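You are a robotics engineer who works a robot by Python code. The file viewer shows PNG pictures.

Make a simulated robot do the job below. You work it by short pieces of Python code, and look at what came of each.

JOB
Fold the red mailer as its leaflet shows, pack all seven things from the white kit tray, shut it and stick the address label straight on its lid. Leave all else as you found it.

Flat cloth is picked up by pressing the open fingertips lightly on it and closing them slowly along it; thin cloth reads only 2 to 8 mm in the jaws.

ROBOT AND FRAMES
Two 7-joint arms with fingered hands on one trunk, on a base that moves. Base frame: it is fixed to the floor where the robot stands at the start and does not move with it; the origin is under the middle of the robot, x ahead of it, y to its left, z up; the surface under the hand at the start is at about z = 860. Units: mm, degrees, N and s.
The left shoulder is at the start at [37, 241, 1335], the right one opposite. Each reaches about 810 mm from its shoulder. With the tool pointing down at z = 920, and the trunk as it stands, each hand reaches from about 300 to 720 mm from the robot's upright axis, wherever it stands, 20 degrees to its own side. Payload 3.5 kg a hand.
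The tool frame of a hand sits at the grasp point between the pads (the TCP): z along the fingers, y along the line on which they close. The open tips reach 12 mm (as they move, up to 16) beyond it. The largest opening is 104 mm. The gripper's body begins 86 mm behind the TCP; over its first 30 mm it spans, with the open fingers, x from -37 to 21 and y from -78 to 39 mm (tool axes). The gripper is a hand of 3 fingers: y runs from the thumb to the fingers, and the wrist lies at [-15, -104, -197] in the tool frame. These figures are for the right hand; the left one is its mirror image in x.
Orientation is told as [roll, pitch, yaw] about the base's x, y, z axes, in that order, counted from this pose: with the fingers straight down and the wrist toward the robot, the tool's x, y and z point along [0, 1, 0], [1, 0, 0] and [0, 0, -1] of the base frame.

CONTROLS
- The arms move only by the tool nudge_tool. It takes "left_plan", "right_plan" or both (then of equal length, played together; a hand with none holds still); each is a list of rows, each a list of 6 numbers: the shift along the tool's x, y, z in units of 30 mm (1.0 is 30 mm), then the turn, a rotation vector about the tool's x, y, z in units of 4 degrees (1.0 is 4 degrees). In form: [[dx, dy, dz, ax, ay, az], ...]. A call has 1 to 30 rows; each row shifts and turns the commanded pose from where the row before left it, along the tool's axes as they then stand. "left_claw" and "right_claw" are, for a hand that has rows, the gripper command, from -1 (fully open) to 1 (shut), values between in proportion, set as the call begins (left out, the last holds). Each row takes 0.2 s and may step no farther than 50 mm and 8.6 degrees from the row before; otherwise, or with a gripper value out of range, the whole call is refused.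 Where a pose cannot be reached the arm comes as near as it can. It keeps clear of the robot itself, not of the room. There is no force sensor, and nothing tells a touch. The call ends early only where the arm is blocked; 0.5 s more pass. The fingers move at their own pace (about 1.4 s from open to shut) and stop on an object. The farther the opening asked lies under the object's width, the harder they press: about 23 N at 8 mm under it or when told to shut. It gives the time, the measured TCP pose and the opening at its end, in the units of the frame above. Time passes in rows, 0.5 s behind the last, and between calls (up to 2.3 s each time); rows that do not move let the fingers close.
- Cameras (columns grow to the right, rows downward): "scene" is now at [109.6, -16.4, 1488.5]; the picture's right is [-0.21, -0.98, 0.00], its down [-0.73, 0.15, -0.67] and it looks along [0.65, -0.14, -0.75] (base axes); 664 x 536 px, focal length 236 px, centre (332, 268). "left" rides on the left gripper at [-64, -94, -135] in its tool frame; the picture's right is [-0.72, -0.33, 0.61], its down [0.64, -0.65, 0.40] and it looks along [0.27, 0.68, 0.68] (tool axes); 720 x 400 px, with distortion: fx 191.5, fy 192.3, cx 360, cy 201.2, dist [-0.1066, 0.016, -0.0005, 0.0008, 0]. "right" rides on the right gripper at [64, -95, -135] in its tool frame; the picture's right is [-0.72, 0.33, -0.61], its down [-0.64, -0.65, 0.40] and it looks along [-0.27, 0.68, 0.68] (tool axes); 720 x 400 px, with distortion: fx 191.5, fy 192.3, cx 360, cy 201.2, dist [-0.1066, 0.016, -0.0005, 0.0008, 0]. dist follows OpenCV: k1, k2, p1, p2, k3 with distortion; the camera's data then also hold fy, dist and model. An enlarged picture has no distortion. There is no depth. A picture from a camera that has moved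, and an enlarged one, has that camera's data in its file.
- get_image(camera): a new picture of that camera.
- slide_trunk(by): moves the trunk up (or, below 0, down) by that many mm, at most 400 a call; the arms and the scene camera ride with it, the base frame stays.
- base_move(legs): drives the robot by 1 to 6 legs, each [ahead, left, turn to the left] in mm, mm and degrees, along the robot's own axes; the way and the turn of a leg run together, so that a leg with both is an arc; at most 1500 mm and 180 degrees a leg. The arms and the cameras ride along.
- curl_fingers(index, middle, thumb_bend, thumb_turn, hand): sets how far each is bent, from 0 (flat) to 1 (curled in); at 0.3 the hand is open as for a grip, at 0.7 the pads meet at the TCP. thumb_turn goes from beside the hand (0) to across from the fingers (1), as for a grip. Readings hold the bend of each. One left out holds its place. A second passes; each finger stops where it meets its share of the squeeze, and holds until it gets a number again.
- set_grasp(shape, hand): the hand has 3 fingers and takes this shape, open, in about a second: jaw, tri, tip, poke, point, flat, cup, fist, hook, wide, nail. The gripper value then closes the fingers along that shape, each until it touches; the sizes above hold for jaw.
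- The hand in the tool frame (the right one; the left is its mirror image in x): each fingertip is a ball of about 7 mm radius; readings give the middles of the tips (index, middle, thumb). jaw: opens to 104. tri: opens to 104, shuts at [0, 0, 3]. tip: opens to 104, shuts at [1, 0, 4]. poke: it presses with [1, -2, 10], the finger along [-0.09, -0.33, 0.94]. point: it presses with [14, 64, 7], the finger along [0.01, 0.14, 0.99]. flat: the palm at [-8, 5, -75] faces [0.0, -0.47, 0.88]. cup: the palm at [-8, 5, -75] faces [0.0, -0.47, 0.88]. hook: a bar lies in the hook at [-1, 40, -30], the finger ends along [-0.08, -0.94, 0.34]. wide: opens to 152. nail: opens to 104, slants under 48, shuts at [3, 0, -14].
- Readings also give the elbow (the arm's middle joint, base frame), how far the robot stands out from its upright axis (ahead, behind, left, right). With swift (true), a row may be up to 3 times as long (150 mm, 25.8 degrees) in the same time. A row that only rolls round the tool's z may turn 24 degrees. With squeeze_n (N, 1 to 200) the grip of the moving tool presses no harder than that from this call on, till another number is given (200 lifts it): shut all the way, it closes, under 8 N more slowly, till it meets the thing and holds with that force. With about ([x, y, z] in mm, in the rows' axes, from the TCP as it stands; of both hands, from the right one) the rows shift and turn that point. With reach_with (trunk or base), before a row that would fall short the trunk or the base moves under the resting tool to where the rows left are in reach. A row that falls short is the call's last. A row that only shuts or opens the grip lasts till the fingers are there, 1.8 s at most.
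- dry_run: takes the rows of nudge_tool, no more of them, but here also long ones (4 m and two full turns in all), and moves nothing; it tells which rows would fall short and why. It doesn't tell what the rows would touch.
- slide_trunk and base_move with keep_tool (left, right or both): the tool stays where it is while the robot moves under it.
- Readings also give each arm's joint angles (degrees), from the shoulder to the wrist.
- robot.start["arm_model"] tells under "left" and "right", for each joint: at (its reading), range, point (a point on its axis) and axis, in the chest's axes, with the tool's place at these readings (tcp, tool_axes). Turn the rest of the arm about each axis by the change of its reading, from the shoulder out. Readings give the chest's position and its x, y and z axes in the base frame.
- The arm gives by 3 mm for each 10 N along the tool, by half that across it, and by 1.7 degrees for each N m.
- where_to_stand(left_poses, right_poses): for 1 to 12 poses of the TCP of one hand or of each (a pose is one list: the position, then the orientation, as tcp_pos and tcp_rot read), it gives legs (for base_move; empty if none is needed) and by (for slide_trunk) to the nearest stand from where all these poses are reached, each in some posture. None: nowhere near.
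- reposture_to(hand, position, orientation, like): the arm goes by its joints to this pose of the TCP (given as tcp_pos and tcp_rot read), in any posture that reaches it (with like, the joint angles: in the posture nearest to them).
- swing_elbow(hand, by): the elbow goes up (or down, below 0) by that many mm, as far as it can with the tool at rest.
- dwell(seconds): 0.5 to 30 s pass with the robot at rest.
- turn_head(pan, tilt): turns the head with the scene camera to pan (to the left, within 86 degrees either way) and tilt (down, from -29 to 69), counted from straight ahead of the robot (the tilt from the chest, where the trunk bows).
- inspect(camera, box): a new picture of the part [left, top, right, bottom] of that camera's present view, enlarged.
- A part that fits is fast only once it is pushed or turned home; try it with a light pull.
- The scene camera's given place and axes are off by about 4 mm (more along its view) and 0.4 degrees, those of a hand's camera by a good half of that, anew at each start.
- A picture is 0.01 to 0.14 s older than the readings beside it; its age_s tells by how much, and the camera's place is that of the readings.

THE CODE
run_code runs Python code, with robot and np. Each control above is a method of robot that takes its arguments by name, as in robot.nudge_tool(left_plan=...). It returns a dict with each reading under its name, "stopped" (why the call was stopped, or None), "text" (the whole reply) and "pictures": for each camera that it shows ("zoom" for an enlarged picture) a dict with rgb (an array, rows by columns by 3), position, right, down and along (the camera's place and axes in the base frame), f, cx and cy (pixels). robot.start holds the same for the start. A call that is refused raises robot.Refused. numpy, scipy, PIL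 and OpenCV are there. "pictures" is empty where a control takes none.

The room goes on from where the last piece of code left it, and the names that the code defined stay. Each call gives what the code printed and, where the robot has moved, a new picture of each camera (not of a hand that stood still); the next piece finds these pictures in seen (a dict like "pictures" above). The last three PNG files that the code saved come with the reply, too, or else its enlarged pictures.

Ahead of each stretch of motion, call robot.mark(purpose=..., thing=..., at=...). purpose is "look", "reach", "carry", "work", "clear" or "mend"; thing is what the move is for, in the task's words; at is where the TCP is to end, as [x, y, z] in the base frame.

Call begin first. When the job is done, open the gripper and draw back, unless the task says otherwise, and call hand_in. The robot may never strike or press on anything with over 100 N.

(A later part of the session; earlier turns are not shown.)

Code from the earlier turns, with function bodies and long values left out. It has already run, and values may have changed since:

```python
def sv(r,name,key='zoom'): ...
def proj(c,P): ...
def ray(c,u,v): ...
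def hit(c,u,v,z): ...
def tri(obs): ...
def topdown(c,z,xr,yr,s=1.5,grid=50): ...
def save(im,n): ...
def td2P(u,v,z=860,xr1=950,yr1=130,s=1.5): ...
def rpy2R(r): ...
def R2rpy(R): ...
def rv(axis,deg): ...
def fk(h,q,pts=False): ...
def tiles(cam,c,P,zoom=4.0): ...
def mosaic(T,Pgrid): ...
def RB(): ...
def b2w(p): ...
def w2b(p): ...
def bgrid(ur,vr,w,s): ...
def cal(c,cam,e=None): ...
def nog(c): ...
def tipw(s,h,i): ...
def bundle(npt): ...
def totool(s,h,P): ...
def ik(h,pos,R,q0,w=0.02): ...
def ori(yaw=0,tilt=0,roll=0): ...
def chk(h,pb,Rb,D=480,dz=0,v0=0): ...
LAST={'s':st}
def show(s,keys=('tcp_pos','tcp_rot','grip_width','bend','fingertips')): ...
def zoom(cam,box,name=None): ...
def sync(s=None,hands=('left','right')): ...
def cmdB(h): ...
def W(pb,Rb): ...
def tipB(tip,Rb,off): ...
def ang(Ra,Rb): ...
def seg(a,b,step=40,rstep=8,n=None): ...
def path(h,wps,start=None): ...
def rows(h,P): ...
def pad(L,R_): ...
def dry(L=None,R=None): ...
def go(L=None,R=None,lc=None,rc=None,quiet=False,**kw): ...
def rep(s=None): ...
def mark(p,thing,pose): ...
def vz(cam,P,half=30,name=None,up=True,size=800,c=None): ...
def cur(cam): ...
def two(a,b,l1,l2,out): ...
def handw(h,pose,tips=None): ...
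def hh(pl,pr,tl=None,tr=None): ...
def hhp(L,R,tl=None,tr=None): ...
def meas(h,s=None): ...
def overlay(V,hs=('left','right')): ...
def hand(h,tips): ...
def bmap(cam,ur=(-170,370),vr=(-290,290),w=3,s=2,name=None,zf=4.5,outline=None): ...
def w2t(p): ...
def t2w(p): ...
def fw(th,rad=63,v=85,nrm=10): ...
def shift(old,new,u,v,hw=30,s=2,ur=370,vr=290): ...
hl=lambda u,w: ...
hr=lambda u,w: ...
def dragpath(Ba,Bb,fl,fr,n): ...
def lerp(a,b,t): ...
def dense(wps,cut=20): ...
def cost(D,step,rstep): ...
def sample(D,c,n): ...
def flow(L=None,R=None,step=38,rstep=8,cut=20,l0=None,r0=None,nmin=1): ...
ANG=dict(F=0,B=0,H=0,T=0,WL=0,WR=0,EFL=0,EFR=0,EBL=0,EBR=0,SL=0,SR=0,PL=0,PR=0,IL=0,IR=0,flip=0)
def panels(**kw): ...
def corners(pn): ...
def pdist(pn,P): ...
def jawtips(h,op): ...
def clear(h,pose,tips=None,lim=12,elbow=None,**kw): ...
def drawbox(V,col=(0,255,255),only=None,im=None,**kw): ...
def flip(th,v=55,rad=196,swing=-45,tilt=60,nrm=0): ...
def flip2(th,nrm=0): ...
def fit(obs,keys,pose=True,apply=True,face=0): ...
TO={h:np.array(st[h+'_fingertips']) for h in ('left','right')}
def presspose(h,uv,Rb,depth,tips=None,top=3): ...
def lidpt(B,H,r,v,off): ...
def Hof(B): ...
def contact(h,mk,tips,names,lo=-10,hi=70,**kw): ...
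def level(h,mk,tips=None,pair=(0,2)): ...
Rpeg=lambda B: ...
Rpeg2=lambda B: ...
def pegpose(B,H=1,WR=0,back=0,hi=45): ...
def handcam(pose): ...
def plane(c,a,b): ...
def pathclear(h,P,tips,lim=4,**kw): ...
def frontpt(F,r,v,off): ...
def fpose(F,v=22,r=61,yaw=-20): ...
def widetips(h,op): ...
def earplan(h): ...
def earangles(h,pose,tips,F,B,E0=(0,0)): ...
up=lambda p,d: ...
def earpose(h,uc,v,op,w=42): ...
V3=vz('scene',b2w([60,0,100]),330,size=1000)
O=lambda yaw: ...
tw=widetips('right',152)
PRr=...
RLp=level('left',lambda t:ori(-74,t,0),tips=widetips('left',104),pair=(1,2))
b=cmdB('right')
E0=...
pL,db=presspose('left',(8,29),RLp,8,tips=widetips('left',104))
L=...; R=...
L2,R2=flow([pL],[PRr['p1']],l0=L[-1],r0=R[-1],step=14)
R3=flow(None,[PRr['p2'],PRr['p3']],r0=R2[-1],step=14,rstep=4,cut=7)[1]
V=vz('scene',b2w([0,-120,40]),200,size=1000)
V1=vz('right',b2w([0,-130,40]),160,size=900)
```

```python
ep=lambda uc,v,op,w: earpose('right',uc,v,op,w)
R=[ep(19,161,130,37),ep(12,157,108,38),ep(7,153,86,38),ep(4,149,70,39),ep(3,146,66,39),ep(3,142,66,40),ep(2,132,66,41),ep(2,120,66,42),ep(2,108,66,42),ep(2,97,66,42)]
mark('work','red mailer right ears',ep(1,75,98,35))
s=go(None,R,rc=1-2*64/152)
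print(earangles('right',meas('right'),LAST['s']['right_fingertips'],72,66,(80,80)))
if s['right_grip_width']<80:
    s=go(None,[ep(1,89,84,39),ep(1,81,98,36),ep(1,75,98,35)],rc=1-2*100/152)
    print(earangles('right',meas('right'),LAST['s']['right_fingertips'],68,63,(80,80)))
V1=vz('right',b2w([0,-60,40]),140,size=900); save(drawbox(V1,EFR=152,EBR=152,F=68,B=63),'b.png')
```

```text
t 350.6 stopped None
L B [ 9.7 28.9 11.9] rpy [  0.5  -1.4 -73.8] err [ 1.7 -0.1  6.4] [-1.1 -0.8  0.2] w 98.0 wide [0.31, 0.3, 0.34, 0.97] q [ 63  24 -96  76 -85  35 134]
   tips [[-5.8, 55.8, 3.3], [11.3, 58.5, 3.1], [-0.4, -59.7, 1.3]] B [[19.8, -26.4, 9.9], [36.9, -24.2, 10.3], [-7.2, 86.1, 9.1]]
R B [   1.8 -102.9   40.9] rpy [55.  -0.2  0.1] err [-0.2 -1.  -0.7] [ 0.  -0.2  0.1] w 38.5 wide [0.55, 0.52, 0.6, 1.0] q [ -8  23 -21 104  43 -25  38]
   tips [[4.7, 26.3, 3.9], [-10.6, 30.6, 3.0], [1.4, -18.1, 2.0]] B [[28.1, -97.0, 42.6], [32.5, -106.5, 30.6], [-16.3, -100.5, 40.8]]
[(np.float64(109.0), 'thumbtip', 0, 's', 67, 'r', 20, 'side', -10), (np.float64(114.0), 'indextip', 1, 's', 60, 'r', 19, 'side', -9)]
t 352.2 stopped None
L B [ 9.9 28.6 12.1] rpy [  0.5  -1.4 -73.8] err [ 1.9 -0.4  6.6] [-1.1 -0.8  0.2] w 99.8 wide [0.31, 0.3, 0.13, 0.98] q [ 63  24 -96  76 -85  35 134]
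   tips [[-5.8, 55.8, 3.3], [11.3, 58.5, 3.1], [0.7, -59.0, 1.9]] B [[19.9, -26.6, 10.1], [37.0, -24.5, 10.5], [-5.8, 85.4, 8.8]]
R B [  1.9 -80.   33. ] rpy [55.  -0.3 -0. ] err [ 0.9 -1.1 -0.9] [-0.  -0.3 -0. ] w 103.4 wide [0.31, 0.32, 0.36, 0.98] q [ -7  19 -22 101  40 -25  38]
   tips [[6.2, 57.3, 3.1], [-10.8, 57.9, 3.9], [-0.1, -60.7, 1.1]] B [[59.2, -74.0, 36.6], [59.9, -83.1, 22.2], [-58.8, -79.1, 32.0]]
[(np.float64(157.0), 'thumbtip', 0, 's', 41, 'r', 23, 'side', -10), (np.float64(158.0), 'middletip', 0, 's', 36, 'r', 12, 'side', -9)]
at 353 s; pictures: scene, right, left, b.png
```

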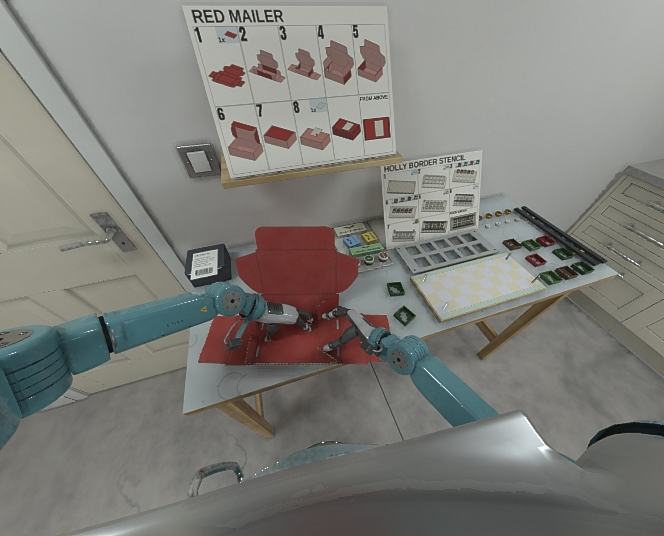

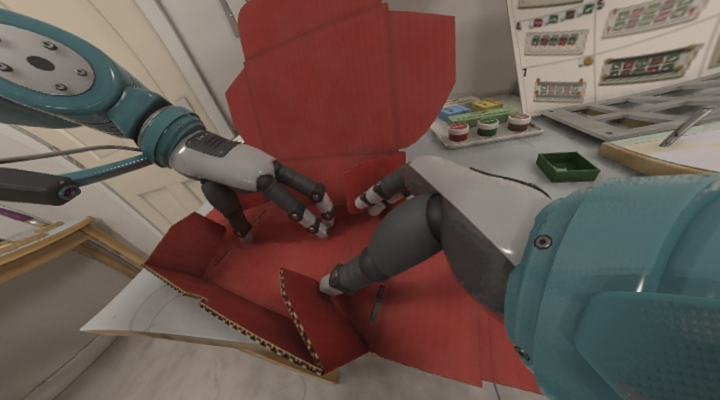

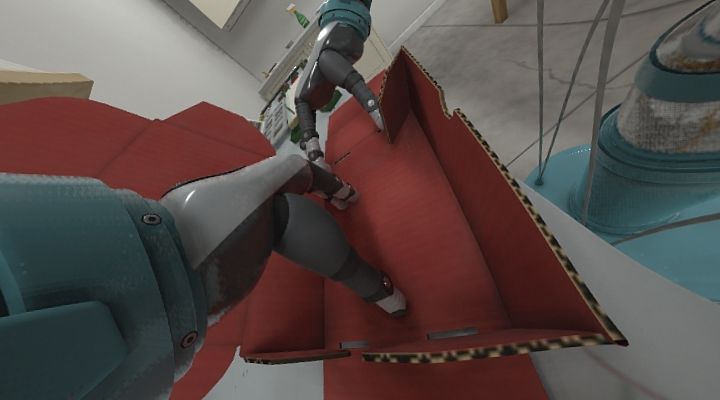

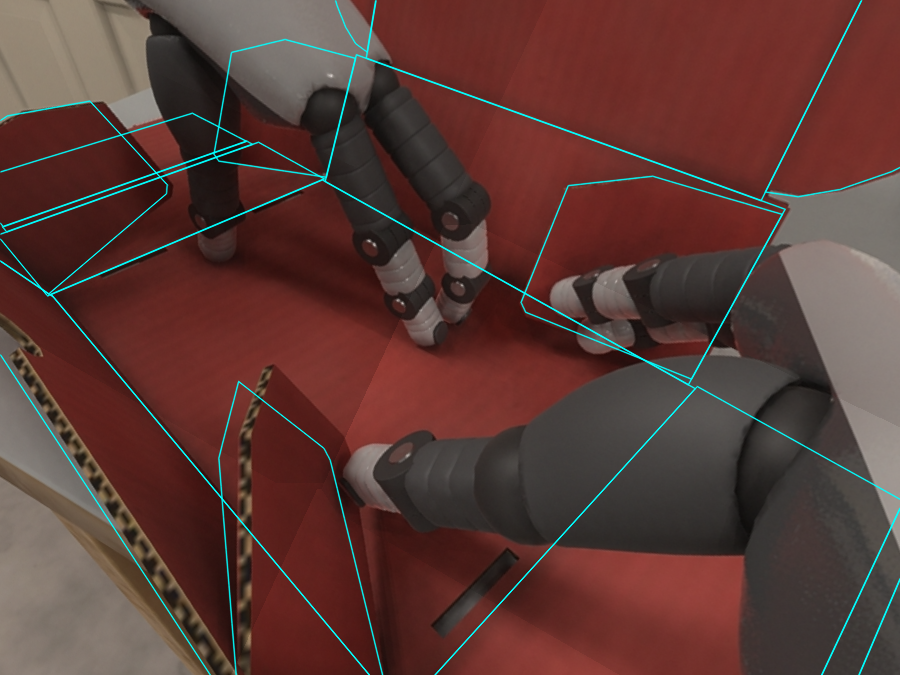

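```python
LAST['s']=robot.dwell(seconds=12)
R=[ep(1,v,76,w) for v,w in ((80,37),(90,40),(103,43),(118,46),(135,50),(155,54))]
mark('clear','red mailer right ears',R[-1])
s=go(None,R,rc=1-2*80/152)
V=vz('scene',b2w([0,-110,40]),210,size=1000); save(drawbox(V,EFR=90,EBR=90),'a.png')
V1=vz('right',b2w([0,-80,40]),150,size=900); save(drawbox(V1,EFR=90,EBR=90),'b.png')
```

```text
t 366.2 stopped None
L B [ 9.9 28.8 12. ] rpy [  0.1  -1.6 -73.7] err [ 1.9 -0.2  6.5] [-1.4 -0.5  0.3] w 99.8 wide [0.31, 0.3, 0.13, 0.98] q [ 63  24 -96  76 -85  35 134]
   tips [[-5.8, 55.8, 3.3], [11.3, 58.5, 3.1], [0.7, -59.0, 1.9]] B [[20.0, -26.4, 10.2], [37.1, -24.2, 10.6], [-5.9, 85.6, 8.5]]
R B [   1.8 -162.1   54.6] rpy [55.  -0.2  0.1] err [ 0.8 -2.4  1.2] [ 0.  -0.2  0.1] w 77.3 wide [0.41, 0.41, 0.42, 0.99] q [-11  36 -20 107  54 -20  37]
   tips [[5.9, 45.0, 3.7], [-11.9, 44.5, 3.3], [0.4, -46.1, 2.8]] B [[46.8, -155.6, 57.5], [46.4, -166.2, 43.1], [-44.3, -159.6, 53.2]]
at 366 s; pictures: scene, right, a.png, b.png
```

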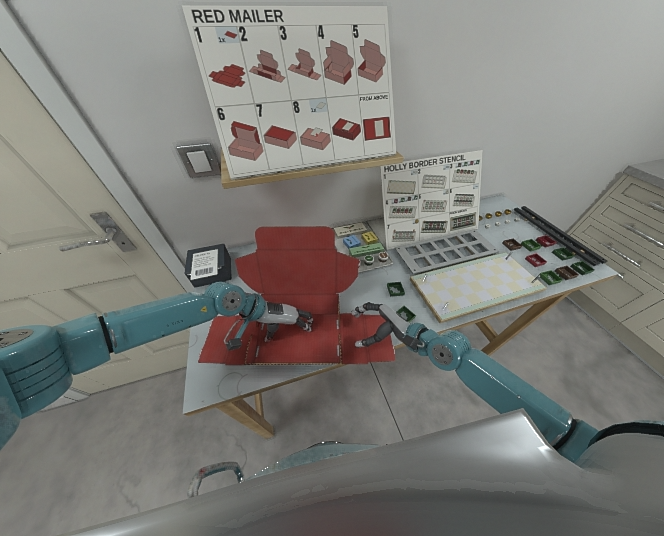

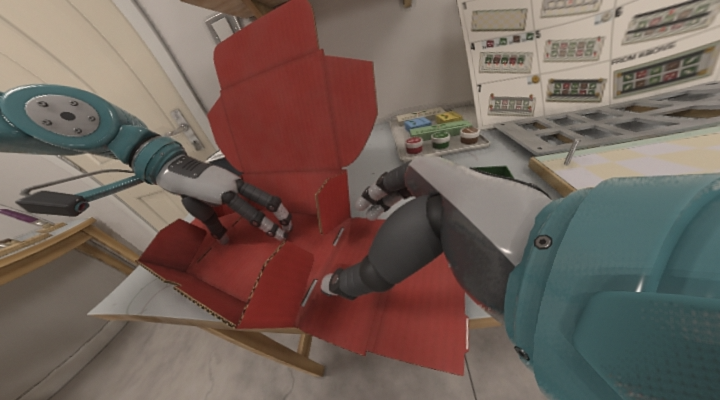

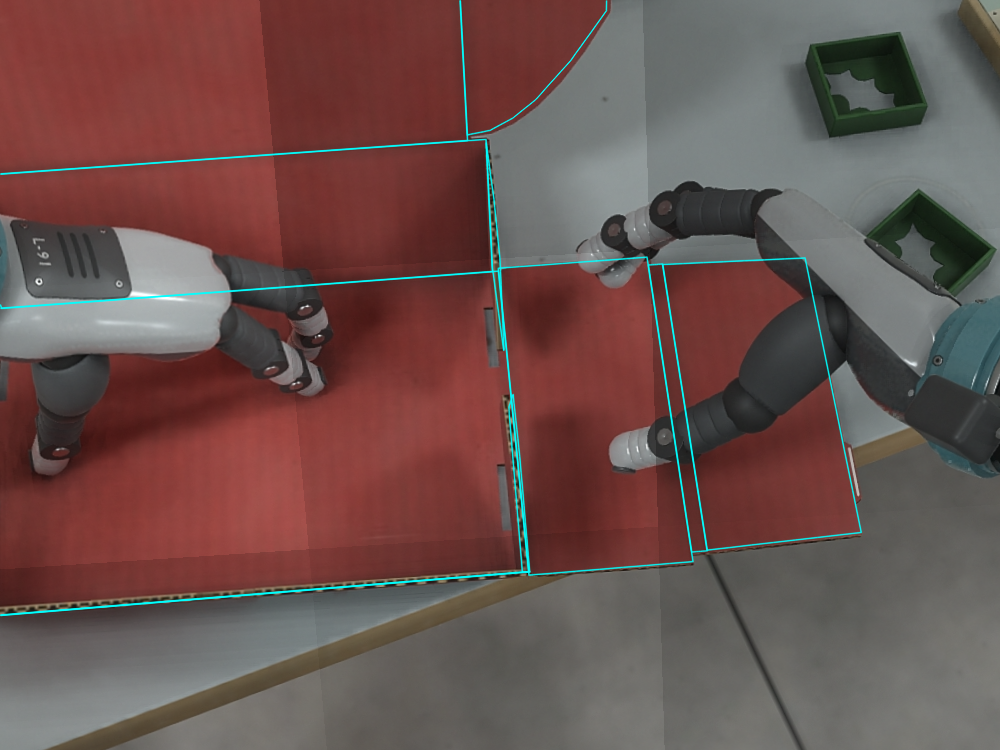

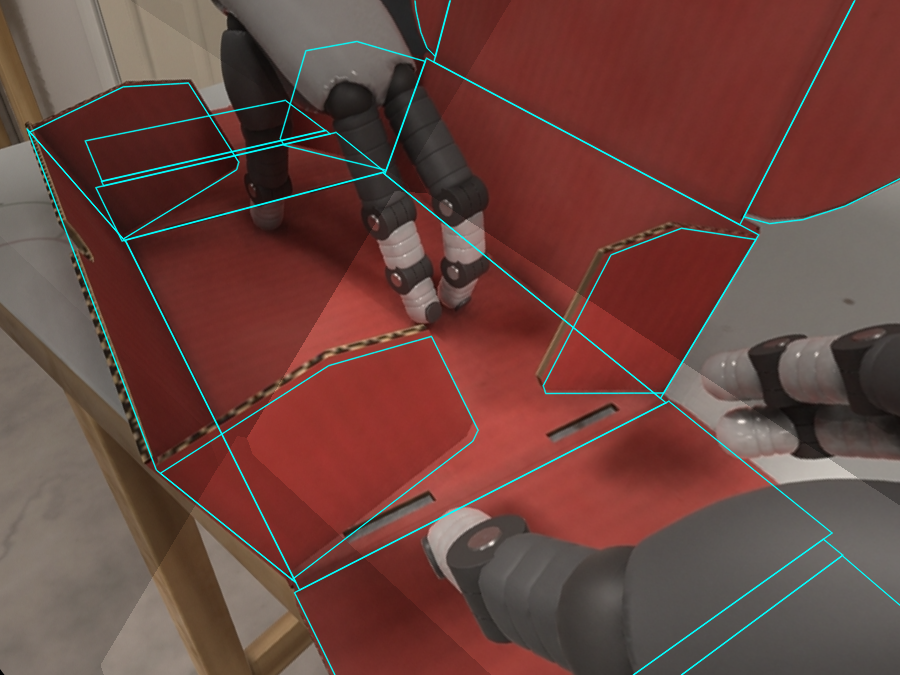

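```python
ANG.update(EFR=91,EBR=90.5,F=70.5,B=64.5)
def sidept(S_,r,u,off,**kw):
    "point by the inner side panel: r from its hinge, off beyond its outer face"
    (o,d,ax,n),_=panels(**kw)['inner'+S_]; return o+d*r+ax*u-n*off
def liftpose(h,S,u=-51,yaw=78,phi=0,r=None):
    S_=h[0].upper(); sg=1 if h=='right' else -1; kw={'S'+S_:S,'P'+S_:phi/2,'I'+S_:phi/2}
    Rb=ori(sg*yaw,np.interp(S,[0,60,92],[68,64,58])); r=r or np.interp(S,[0,40],[50,52])
    mk=lambda off: tipB(sidept(S_,r,u,off,**kw),Rb,TO[h][2])
    return mk(contact(h,mk,TO[h],['inner'+S_],hi=45,**kw)),kw
LP={}
for S in (0,4,10,18,28,39,50,61,72,82,90,93):
    p,kw=liftpose('right',S,u=np.interp(S,[10,60],[-52,-35]),phi=np.interp(S,[0,20],[0,8])); LP[S]=p
    print(S,clear('right',p,TO['right'],lim=10,**kw),hh(meas('left'),p,None,TO['right']))
pre=(LP[0][0]+RB()@[-6,-42,2],LP[0][1]); b=cmdB('right')
_,R=flow(None,[W((-25,-215,72),ori(38,28,32)),(pre[0]+RB()@[0,-6,48],pre[1]),pre],cut=15)
_,R2=flow(None,[(LP[0][0]-[0,0,1],LP[0][1])],r0=R[-1],step=14)
print(len(R),pathclear('right',R+R2,TO['right'],lim=8))
t=dry(None,R+R2+list(LP.values())[1:])
```

```text
0 {'innerR:thumb': 0.5, 'innerR:thumbtip': 2.7} (170.9, 'index', 'middletip')
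4 {'innerR:thumb': 0.7, 'innerR:thumbtip': 0.7} (176.5, 'index', 'middletip')
10 {'innerR:thumb': 0.1, 'innerR:thumbtip': 0.1} (182.3, 'index', 'middletip')
18 {'innerR:thumb': 0.2, 'innerR:thumbtip': 0.2} (187.2, 'index', 'middletip')
28 {'innerR:thumb': 2.4, 'innerR:thumbtip': 0.9} (188.0, 'palm', 'middletip')
39 {'innerR:thumb': 4.3, 'innerR:thumbtip': 0.9} (180.5, 'palm', 'middletip')
50 {'innerR:thumb': 7.4, 'innerR:thumbtip': 0.9} (171.5, 'palm', 'middletip')
61 {'innerR:thumbtip': 0.9} (160.6, 'palm', 'middletip')
72 {'innerR:thumbtip': 0.9} (146.3, 'palm', 'middletip')
82 {'innerR:thumbtip': 0.9} (132.4, 'palm', 'middletip')
90 {'innerR:thumbtip': 0.9} (118.7, 'index', 'thumbtip')
93 {'innerR:thumbtip': 0.9} (112.7, 'palm', 'thumbtip')
13 {'innerR:thumb': (1.0, 16), 'innerR:thumbtip': (3.7, 16)}
every row is in reach
right fingertips at the last pose, as now bent (base frame): [[454.0, -204.0, 1077.0], [468.0, -214.0, 1077.0], [431.0, -248.0, 1000.0]]
at 366 s; pictures: scene
```

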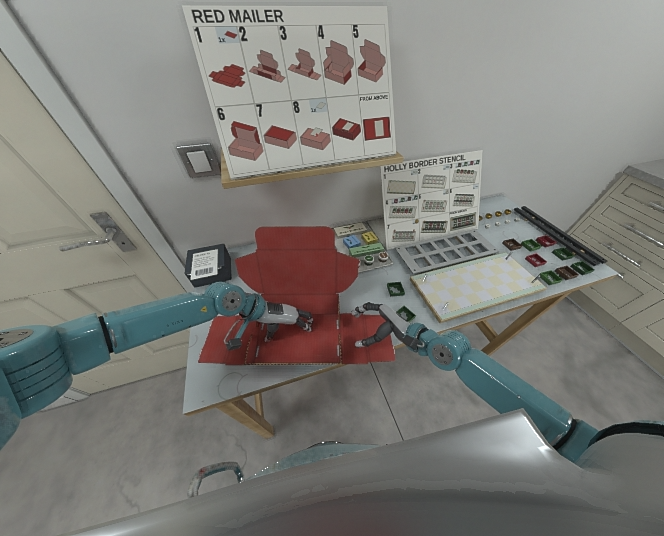

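```python
mark('reach','red mailer right side wall',LP[0])
s=go(None,R+R2,rc=1-2*104/152,quiet=True)
mark('work','red mailer right side wall',LP[93])
s=go(None,list(LP.values())[1:])
V=vz('scene',b2w([0,-90,60]),210,size=1000); save(drawbox(V,SR=92,PR=4,IR=4),'a.png')
V1=vz('left',b2w([0,-110,70]),130,size=900); save(drawbox(V1,SR=92,PR=4,IR=4),'b.png')
```

```text
t 372.7 stopped None
L B [ 9.9 28.8 12. ] rpy [  0.3  -1.4 -73.8] err [ 1.9 -0.2  6.5] [-1.2 -0.6  0.2] w 99.9 wide [0.31, 0.3, 0.13, 0.98] q [ 63  24 -96  76 -85  35 134]
   tips [[-5.8, 55.8, 3.3], [11.3, 58.5, 3.1], [0.7, -59.0, 1.9]] B [[19.9, -26.5, 10.0], [37.1, -24.3, 10.4], [-5.8, 85.6, 8.7]]
R B [-28.  -83.5 181.3] rpy [ -0.1 -57.7  78.1] err [ 1.  -0.7 -0.4] [-0.3  0.  -0. ] w 99.2 wide [0.31, 0.3, 0.34, 0.97] q [ 26  55 -64 109  12  27  33]
   tips [[5.6, 57.9, 3.2], [-10.9, 58.6, 3.2], [0.0, -59.1, 2.4]] B [[-26.5, -49.4, 228.5], [-10.3, -52.5, 229.1], [-34.1, -112.4, 130.1]]
at 373 s; pictures: scene, right, a.png, b.png
```

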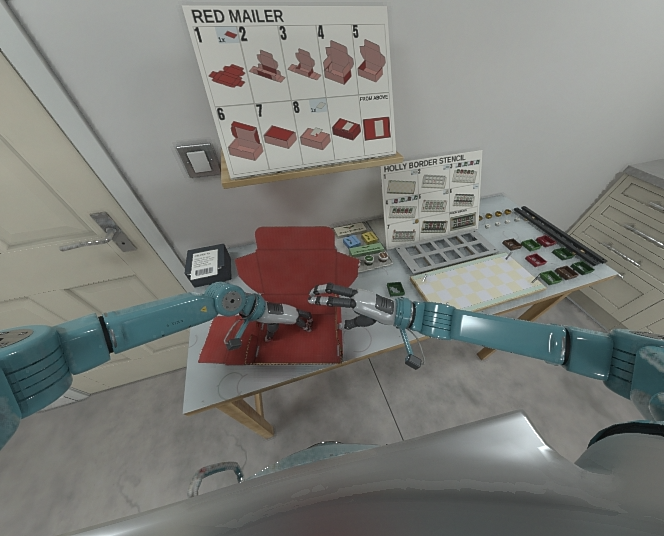

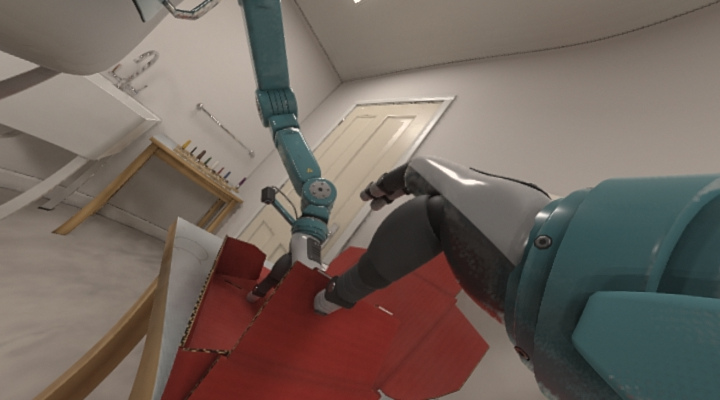

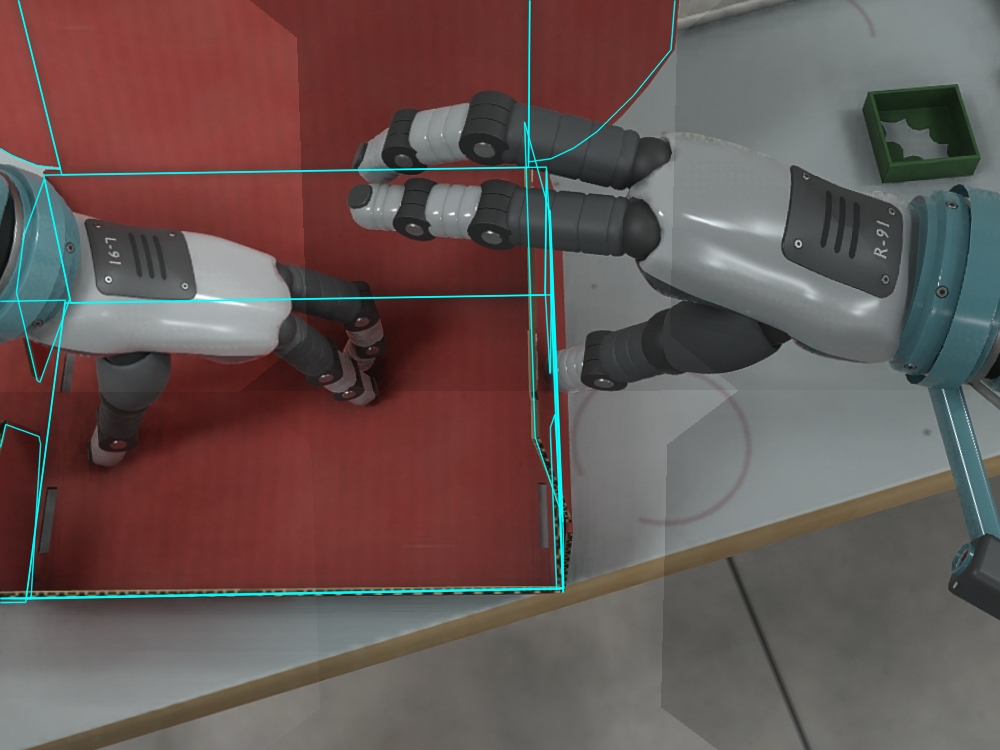

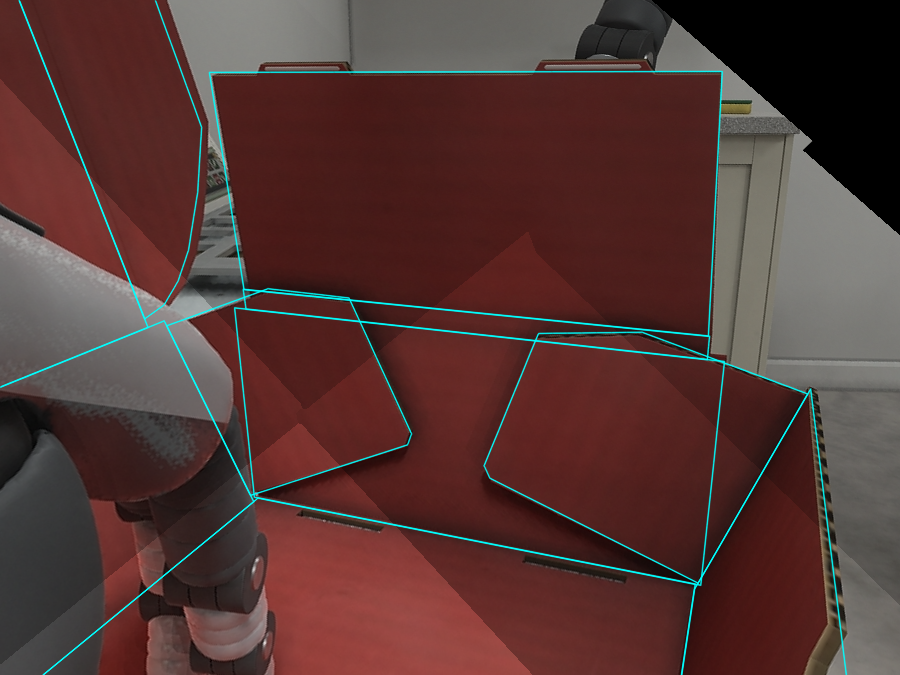

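```python
LAST['s']=robot.dwell(seconds=3)
def rollpose(h,S,phi,op,tilt,r=54,u=0,P_=None):
    S_=h[0].upper(); sg=1 if h=='right' else -1; P_=min(phi*.6,90) if P_ is None else P_
    kw={'S'+S_:S,'P'+S_:P_,'I'+S_:phi-P_}; tp=widetips(h,op); Rb=ori(sg*90,tilt); mid=(tp[0]+tp[1])/2
    mk=lambda off: tipB(sidept(S_,r,u,off,**kw),Rb,mid)
    return mk(contact(h,mk,tp,['inner'+S_],hi=60,**kw)),kw
tp=widetips('right',62)
for S,phi,tl_ in ((45,4,48),(52,4,46),(70,6,40),(88,12,32),(90,30,28),(90,46,26),(90,62,24),(90,76,24),(90,90,24)):
    p,kw=rollpose('right',S,phi,62,tl_); print(S,phi,w2b(p[0]),clear('right',p,tp,lim=12,**kw),hh(meas('left'),p,None,tp))
mark('work','red mailer right side wall',liftpose('right',45,u=-25,phi=4)[0])
R=[liftpose('right',S,u=u_,phi=ph,yaw=yw)[0] for S,u_,ph,yw in ((88,-33,8,79),(78,-30,6,81),(66,-27,4,83),(54,-24,3,85),(43,-20,2,87))]
s=go(None,R)
V1=vz('left',b2w([0,-140,70]),130,size=900); save(drawbox(V1,SR=50,PR=2,IR=2),'b.png')
V=vz('scene',b2w([0,-130,60]),210,size=1000); save(drawbox(V,SR=50,PR=2,IR=2),'a.png')
```

```text
45 4 [  -2.3 -246.5   59.6] {'innerR:index': 0.6, 'innerR:indextip': 0.6, 'innerR:middle': 0.9, 'innerR:middletip': 0.9} (183.0, 'index', 'middletip')
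52 4 [  -2.4 -234.8   73.5] {'innerR:index': 0.3, 'innerR:indextip': 0.3, 'innerR:middle': 0.4, 'innerR:middletip': 0.4} (175.3, 'index', 'middletip')
70 6 [  -2.3 -197.3  101.7] {'innerR:index': 0.8, 'innerR:indextip': 0.8, 'innerR:middle': 0.8, 'innerR:middletip': 0.8} (147.5, 'index', 'middletip')
88 12 [  -2.3 -151.8  115.8] {'innerR:index': 3.2, 'innerR:indextip': 0.4, 'innerR:middle': 3.1, 'innerR:middletip': 0.0} (110.6, 'index', 'middletip')
90 30 [  -2.3 -131.2  115. ] {'innerR:index': 8.1, 'innerR:indextip': 1.4, 'innerR:middle': 8.0, 'innerR:middletip': 1.0} (89.2, 'palm', 'middletip')
90 46 [  -2.4 -117.1  108.8] {'innerR:index': 11.3, 'innerR:indextip': 1.4, 'innerR:middle': 11.2, 'innerR:middletip': 1.0} (73.6, 'palm', 'middletip')
90 62 [  -2.3 -105.5   99. ] {'innerR:indextip': 1.4, 'innerR:middletip': 1.0} (57.9, 'index', 'middletip')
90 76 [ -2.4 -97.7  86.9] {'outerR:thumbtip': 5.9, 'spineR:thumbtip': 6.9, 'innerR:indextip': 1.4, 'innerR:middletip': 1.0} (45.2, 'index', 'middletip')
90 90 [ -2.3 -93.1  73.4] {'outerR:thumbtip': 1.2, 'spineR:thumbtip': 10.0, 'innerR:indextip': 1.4, 'innerR:middletip': 1.0} (34.4, 'index', 'middletip')
t 378.2 stopped None
L B [ 9.9 28.8 12. ] rpy [  0.3  -1.7 -73.8] err [ 1.9 -0.2  6.5] [-1.5 -0.7  0.2] w 99.9 wide [0.31, 0.3, 0.13, 0.98] q [ 63  24 -96  76 -85  35 134]
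   tips [[-5.8, 55.8, 3.3], [11.3, 58.5, 3.1], [0.7, -59.0, 1.9]] B [[19.9, -26.4, 10.3], [37.0, -24.3, 10.7], [-5.8, 85.6, 8.4]]
R B [ -20.2 -195.   138.3] rpy [ -0.3 -65.3  87.6] err [-1.3 -2.5  1.5] [ 0.2 -0.1  0.3] w 102.6 wide [0.31, 0.3, 0.32, 0.97] q [ 27  56 -67  80   6  68  40]
   tips [[5.6, 57.9, 3.2], [-10.9, 58.6, 3.2], [0.0, -58.3, 2.2]] B [[-24.6, -167.7, 189.6], [-8.1, -168.2, 190.2], [-21.1, -217.4, 84.4]]
at 378 s; pictures: scene, right, b.png, a.png
```

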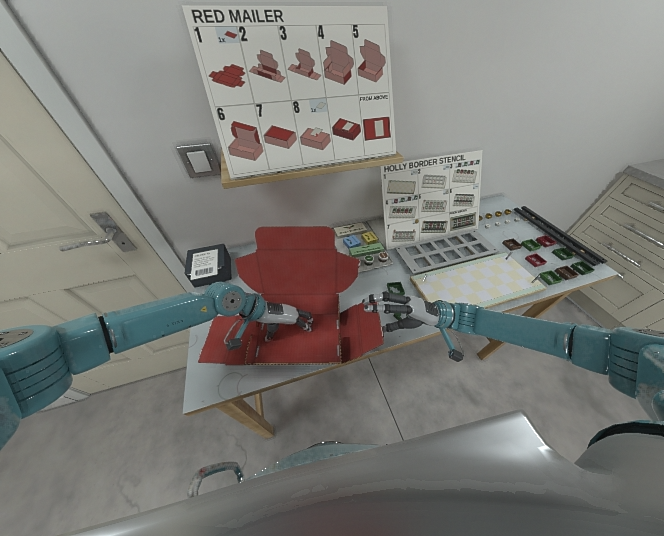

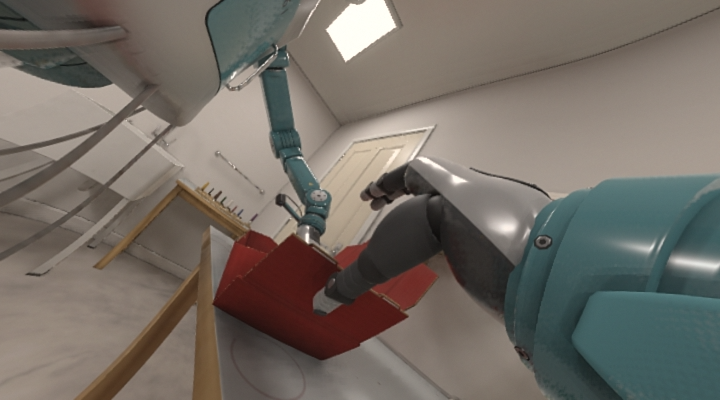

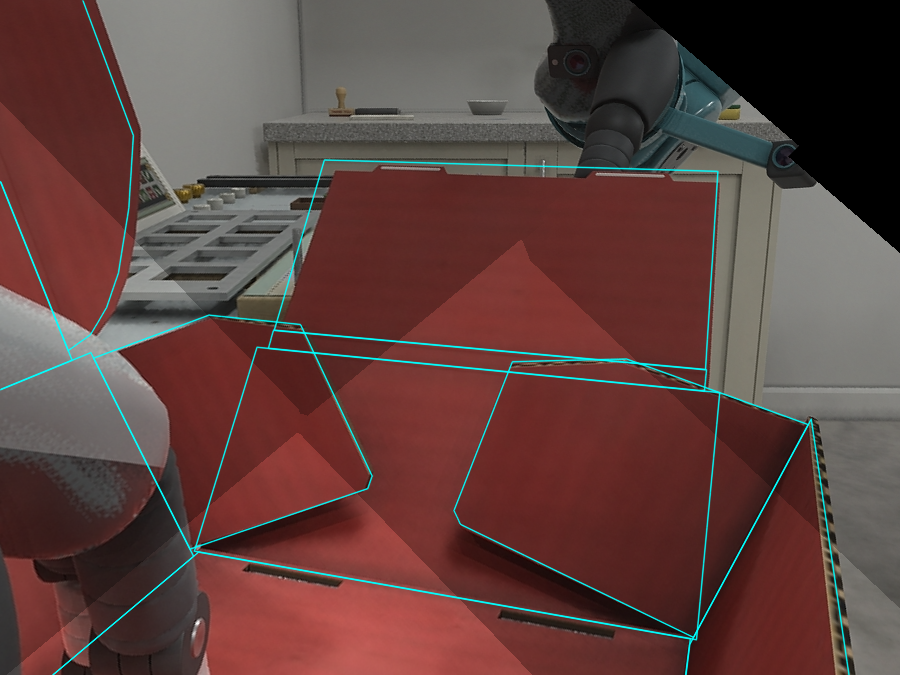

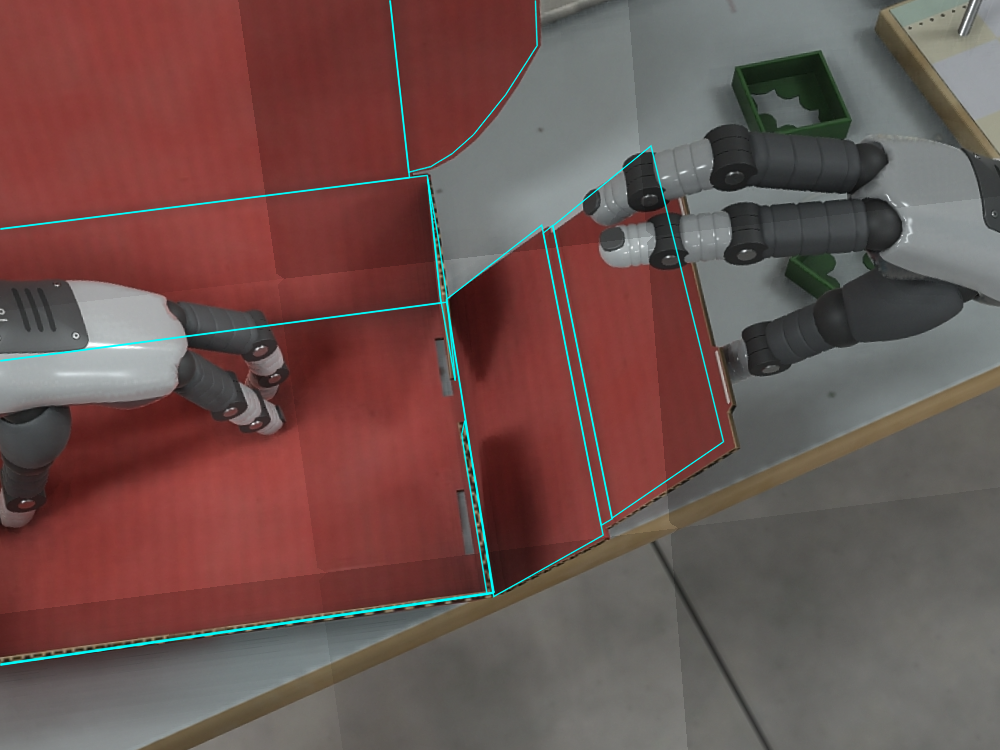

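```python
import inspect as _i
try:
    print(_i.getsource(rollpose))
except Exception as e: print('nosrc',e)
import dis
ANG['SR']=48.5
V=vz('scene',b2w(np.array([30,-40,30.])),330,name=None,size=1100)
print(type(V), V.keys() if hasattr(V,'keys') else '')
im=drawbox(V)
print(type(im))
save(im,'a.png')
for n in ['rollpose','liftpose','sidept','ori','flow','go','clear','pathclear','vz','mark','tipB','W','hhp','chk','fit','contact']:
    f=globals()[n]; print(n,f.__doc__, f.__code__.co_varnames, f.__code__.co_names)
```

```text
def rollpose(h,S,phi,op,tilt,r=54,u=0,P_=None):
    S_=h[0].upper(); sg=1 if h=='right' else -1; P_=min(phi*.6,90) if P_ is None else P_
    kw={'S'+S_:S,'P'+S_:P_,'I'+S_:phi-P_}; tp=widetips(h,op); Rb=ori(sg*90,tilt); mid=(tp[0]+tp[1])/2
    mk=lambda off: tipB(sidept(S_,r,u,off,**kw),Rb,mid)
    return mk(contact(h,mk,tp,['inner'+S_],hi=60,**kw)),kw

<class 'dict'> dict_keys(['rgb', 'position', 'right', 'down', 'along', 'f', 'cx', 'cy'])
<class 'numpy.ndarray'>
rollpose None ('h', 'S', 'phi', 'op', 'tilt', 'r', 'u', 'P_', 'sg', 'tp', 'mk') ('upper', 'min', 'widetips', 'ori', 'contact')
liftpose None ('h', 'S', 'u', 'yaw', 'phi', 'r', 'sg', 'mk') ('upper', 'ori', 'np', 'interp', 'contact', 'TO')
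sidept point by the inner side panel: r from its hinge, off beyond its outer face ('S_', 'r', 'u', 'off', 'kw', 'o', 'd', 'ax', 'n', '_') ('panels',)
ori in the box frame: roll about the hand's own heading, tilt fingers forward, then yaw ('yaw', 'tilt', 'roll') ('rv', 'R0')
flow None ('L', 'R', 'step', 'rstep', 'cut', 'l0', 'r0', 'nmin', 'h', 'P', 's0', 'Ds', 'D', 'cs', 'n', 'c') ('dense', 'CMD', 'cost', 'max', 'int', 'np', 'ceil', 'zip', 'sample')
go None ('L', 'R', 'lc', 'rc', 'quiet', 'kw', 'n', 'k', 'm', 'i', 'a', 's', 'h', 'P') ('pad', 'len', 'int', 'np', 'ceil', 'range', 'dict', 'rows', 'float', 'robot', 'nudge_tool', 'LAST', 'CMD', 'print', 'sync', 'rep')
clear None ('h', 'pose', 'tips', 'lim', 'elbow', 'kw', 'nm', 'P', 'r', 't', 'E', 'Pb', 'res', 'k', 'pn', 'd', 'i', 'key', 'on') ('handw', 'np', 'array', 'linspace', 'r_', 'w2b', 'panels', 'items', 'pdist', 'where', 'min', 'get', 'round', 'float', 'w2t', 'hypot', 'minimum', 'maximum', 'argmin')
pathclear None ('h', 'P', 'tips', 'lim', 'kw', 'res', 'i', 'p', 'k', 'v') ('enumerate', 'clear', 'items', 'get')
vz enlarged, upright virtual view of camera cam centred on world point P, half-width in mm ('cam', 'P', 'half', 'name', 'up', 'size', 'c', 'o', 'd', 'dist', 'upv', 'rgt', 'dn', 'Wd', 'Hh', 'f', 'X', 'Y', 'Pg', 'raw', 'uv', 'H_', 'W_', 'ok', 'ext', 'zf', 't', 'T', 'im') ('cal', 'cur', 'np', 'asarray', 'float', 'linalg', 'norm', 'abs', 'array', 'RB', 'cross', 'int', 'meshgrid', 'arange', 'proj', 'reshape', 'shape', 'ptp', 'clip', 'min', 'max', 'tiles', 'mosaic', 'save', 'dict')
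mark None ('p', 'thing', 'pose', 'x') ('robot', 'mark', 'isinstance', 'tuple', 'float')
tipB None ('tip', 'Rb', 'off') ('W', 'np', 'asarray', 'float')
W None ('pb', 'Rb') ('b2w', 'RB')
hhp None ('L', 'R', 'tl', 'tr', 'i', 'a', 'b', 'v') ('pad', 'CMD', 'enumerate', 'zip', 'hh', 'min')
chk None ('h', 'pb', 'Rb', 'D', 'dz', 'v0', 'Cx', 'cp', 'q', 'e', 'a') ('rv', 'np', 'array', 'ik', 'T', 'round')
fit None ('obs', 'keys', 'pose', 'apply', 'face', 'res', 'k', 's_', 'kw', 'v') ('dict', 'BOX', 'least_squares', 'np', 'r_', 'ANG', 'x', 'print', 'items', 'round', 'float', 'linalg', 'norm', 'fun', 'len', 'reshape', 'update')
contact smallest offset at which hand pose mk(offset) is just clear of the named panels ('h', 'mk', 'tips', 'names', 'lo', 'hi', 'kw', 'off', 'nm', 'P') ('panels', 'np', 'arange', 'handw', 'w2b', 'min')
at 378 s; pictures: a.png
```

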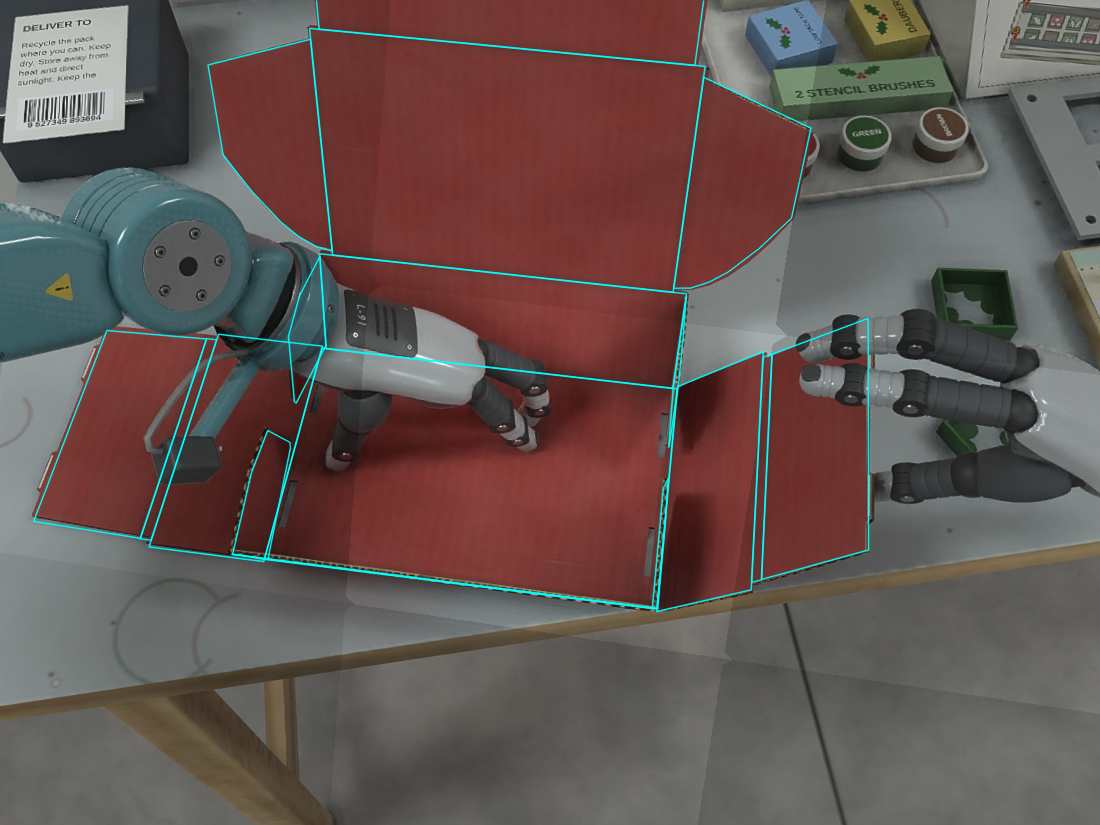

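```python
print(TO); rep()
```

```text
{'left': array([[ -7. ,  58.3,   2.7],
       [ 10. ,  59.6,   3.2],
       [  0.4, -58.7,   1.9]]), 'right': array([[  6.6,  57.6,   2.5],
       [-10.8,  58.6,   4.6],
       [ -0.1, -59. ,   1.8]])}
t 378.2 stopped None
L B [ 9.9 28.8 12. ] rpy [  0.3  -1.7 -73.8] err [ 1.9 -0.2  6.5] [-1.5 -0.7  0.2] w 99.9 wide [0.31, 0.3, 0.13, 0.98] q [ 63  24 -96  76 -85  35 134]
   tips [[-5.8, 55.8, 3.3], [11.3, 58.5, 3.1], [0.7, -59.0, 1.9]] B [[19.9, -26.4, 10.3], [37.0, -24.3, 10.7], [-5.8, 85.6, 8.4]]
R B [ -20.2 -195.   138.3] rpy [ -0.3 -65.3  87.6] err [-1.3 -2.5  1.5] [ 0.2 -0.1  0.3] w 102.6 wide [0.31, 0.3, 0.32, 0.97] q [ 27  56 -67  80   6  68  40]
   tips [[5.6, 57.9, 3.2], [-10.9, 58.6, 3.2], [0.0, -58.3, 2.2]] B [[-24.6, -167.7, 189.6], [-8.1, -168.2, 190.2], [-21.1, -217.4, 84.4]]
at 378 s; pictures: none, as the robot has not moved
```

```python
ANG['SR']=48.5
st=[(45,4,48),(52,4,46),(70,6,40),(88,12,32),(90,30,28),(90,46,26),(90,62,24)]
RP=[rollpose('right',S,phi,62,t) for S,phi,t in st]
def cutclear(h,pose,tips):
    nm,P,r=handw(h,pose,tips); Pb=w2b(P); out=[]
    for c in ((71,-316),(168,-307)):
        d=np.hypot(np.maximum(np.linalg.norm(Pb[:,:2]-c,axis=1)-40,0),np.maximum(Pb[:,2]-25,0))-r; out.append((round(d.min()),nm[d.argmin()]))
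    return out
for (p,kw),s_ in zip(RP,st): print(s_,w2b(p[0]).round(1),clear('right',p,widetips('right',62),lim=8,**kw),cutclear('right',p,widetips('right',62)))
p0=rollpose('right',41,4,62,50)[0]; print(w2b(p0[0]))
wp=[W((-10,-252,112),ori(89,57)),p0]
_,R1=flow(R=wp,step=25,cut=25)
for i,p in enumerate(R1):
    op=max(62,103-i*14)
    print(i,w2b(p[0]).round(0),op,clear('right',p,widetips('right',op),lim=14),clear('right',p,widetips('right',max(62,op+15)),lim=8),cutclear('right',p,widetips('right',op)))
```

```text
(45, 4, 48) [  -2.3 -246.5   59.6] {'innerR:index': 0.6, 'innerR:indextip': 0.6, 'innerR:middle': 0.9, 'innerR:middletip': 0.9} [(31, 'thumb'), (122, 'thumb')]
(52, 4, 46) [  -2.4 -234.8   73.5] {'innerR:index': 0.3, 'innerR:indextip': 0.3, 'innerR:middle': 0.4, 'innerR:middletip': 0.4} [(42, 'thumb'), (126, 'thumb')]
(70, 6, 40) [  -2.3 -197.3  101.7] {'innerR:index': 0.8, 'innerR:indextip': 0.8, 'innerR:middle': 0.8, 'innerR:middletip': 0.8} [(79, 'thumb'), (145, 'thumb')]
(88, 12, 32) [  -2.3 -151.8  115.8] {'innerR:index': 3.2, 'innerR:indextip': 0.4, 'innerR:middle': 3.1, 'innerR:middletip': 0.0} [(119, 'thumb'), (172, 'thumb')]
(90, 30, 28) [  -2.3 -131.2  115. ] {'innerR:indextip': 1.4, 'innerR:middle': 8.0, 'innerR:middletip': 1.0} [(134, 'thumb'), (183, 'thumb')]
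(90, 46, 26) [  -2.4 -117.1  108.8] {'innerR:indextip': 1.4, 'innerR:middletip': 1.0} [(142, 'thumb'), (187, 'flange')]
(90, 62, 24) [  -2.3 -105.5   99. ] {'innerR:indextip': 1.4, 'innerR:middletip': 1.0} [(147, 'thumb'), (186, 'wrist')]
[  -2.4 -251.2   51.3]
0 [ -16. -215.  128.] 103 {} {} [(82, 'thumbtip'), (147, 'flange')]
1 [ -12. -236.  118.] 89 {} {} [(68, 'thumbtip'), (145, 'thumbtip')]
2 [  -9. -250.   99.] 75 {} {} [(52, 'thumbtip'), (135, 'thumbtip')]
3 [  -5. -252.   75.] 62 {'innerR:indextip': 6.9, 'innerR:middletip': 6.8} {'innerR:indextip': 2.3, 'innerR:middletip': 2.0} [(38, 'thumb'), (127, 'thumb')]
4 [  -2. -251.   51.] 62 {'innerR:index': 13.5, 'innerR:indextip': 13.5, 'innerR:middle': 13.8, 'innerR:middletip': 13.8, 'table:thumbtip': 11.0} {'table:thumbtip': 5.5} [(27, 'thumb'), (120, 'thumb')]
at 378 s; pictures: none, as the robot has not moved
```

```python
wp=[W((-10,-252,112),ori(89,57)),rollpose('right',44,4,62,49)[0]]
_,R1=flow(R=wp,step=24,cut=25)
_,R2=flow(R=[p for p,_ in RP[1:]],r0=R1[-1],step=16,cut=12)
print(len(R1),len(R2),hhp(None,R1+R2,None,widetips('right',62)))
t=dry(R=R1+R2)
if 'short' not in t or 'no row' in t.lower() or 'none' in t.lower():
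    mark('work','right side panel of the mailer',R2[-1])
    s=go(R=R1+R2,rc=1-2*62/152)
```

```text
5 11 (58.9, 'palm', 'middletip', 15)
every row is in reach
right fingertips at the last pose, as now bent (base frame): [[475.0, -208.0, 979.0], [491.0, -214.0, 978.0], [439.0, -310.0, 932.0]]
t 382.0 stopped None
L B [ 9.8 28.7 12. ] rpy [  0.3  -1.4 -73.8] err [ 1.8 -0.3  6.5] [-1.2 -0.6  0.2] w 99.8 wide [0.31, 0.3, 0.13, 0.98] q [ 63  25 -96  76 -85  35 134]
   tips [[-5.8, 55.8, 3.3], [11.3, 58.5, 3.1], [0.7, -59.0, 1.9]] B [[19.8, -26.6, 10.0], [37.0, -24.4, 10.4], [-5.9, 85.5, 8.7]]
R B [  -2.2 -107.3   99.2] rpy [  0.1 -24.1  89.8] err [ 0.1 -1.9  0.2] [ 0.1  0.1 -0.2] w 62.0 wide [0.46, 0.46, 0.46, 1.0] q [  66   52 -100  100  -35   20   90]
   tips [[5.6, 38.1, 4.3], [-11.7, 38.0, 4.0], [-0.4, -39.3, 2.7]] B [[-7.7, -70.8, 110.8], [9.6, -71.0, 111.0], [-2.0, -142.1, 80.7]]
at 382 s; pictures: scene, right
```

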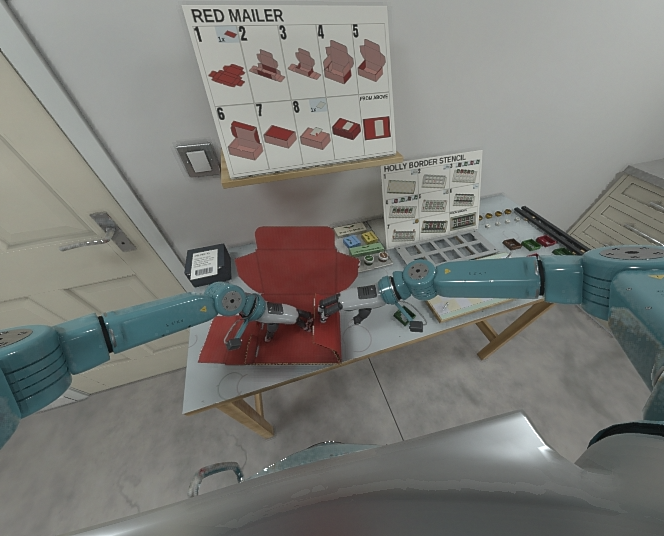

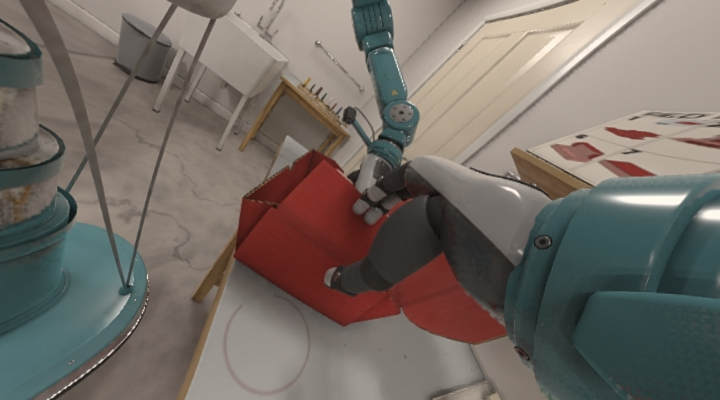

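```python
ANG.update(SR=90,PR=37,IR=25)
V=vz('scene',b2w(np.array([0,-90,55.])),130,size=1100)
save(drawbox(V),'a.png'); save(V['rgb'],'b.png')
V2=vz('right',b2w(np.array([-30,-100,60.])),120,size=1000); save(np.hstack([V2['rgb'],drawbox(V2)]),'c.png')
```

```text
at 382 s; pictures: a.png, b.png, c.png
```

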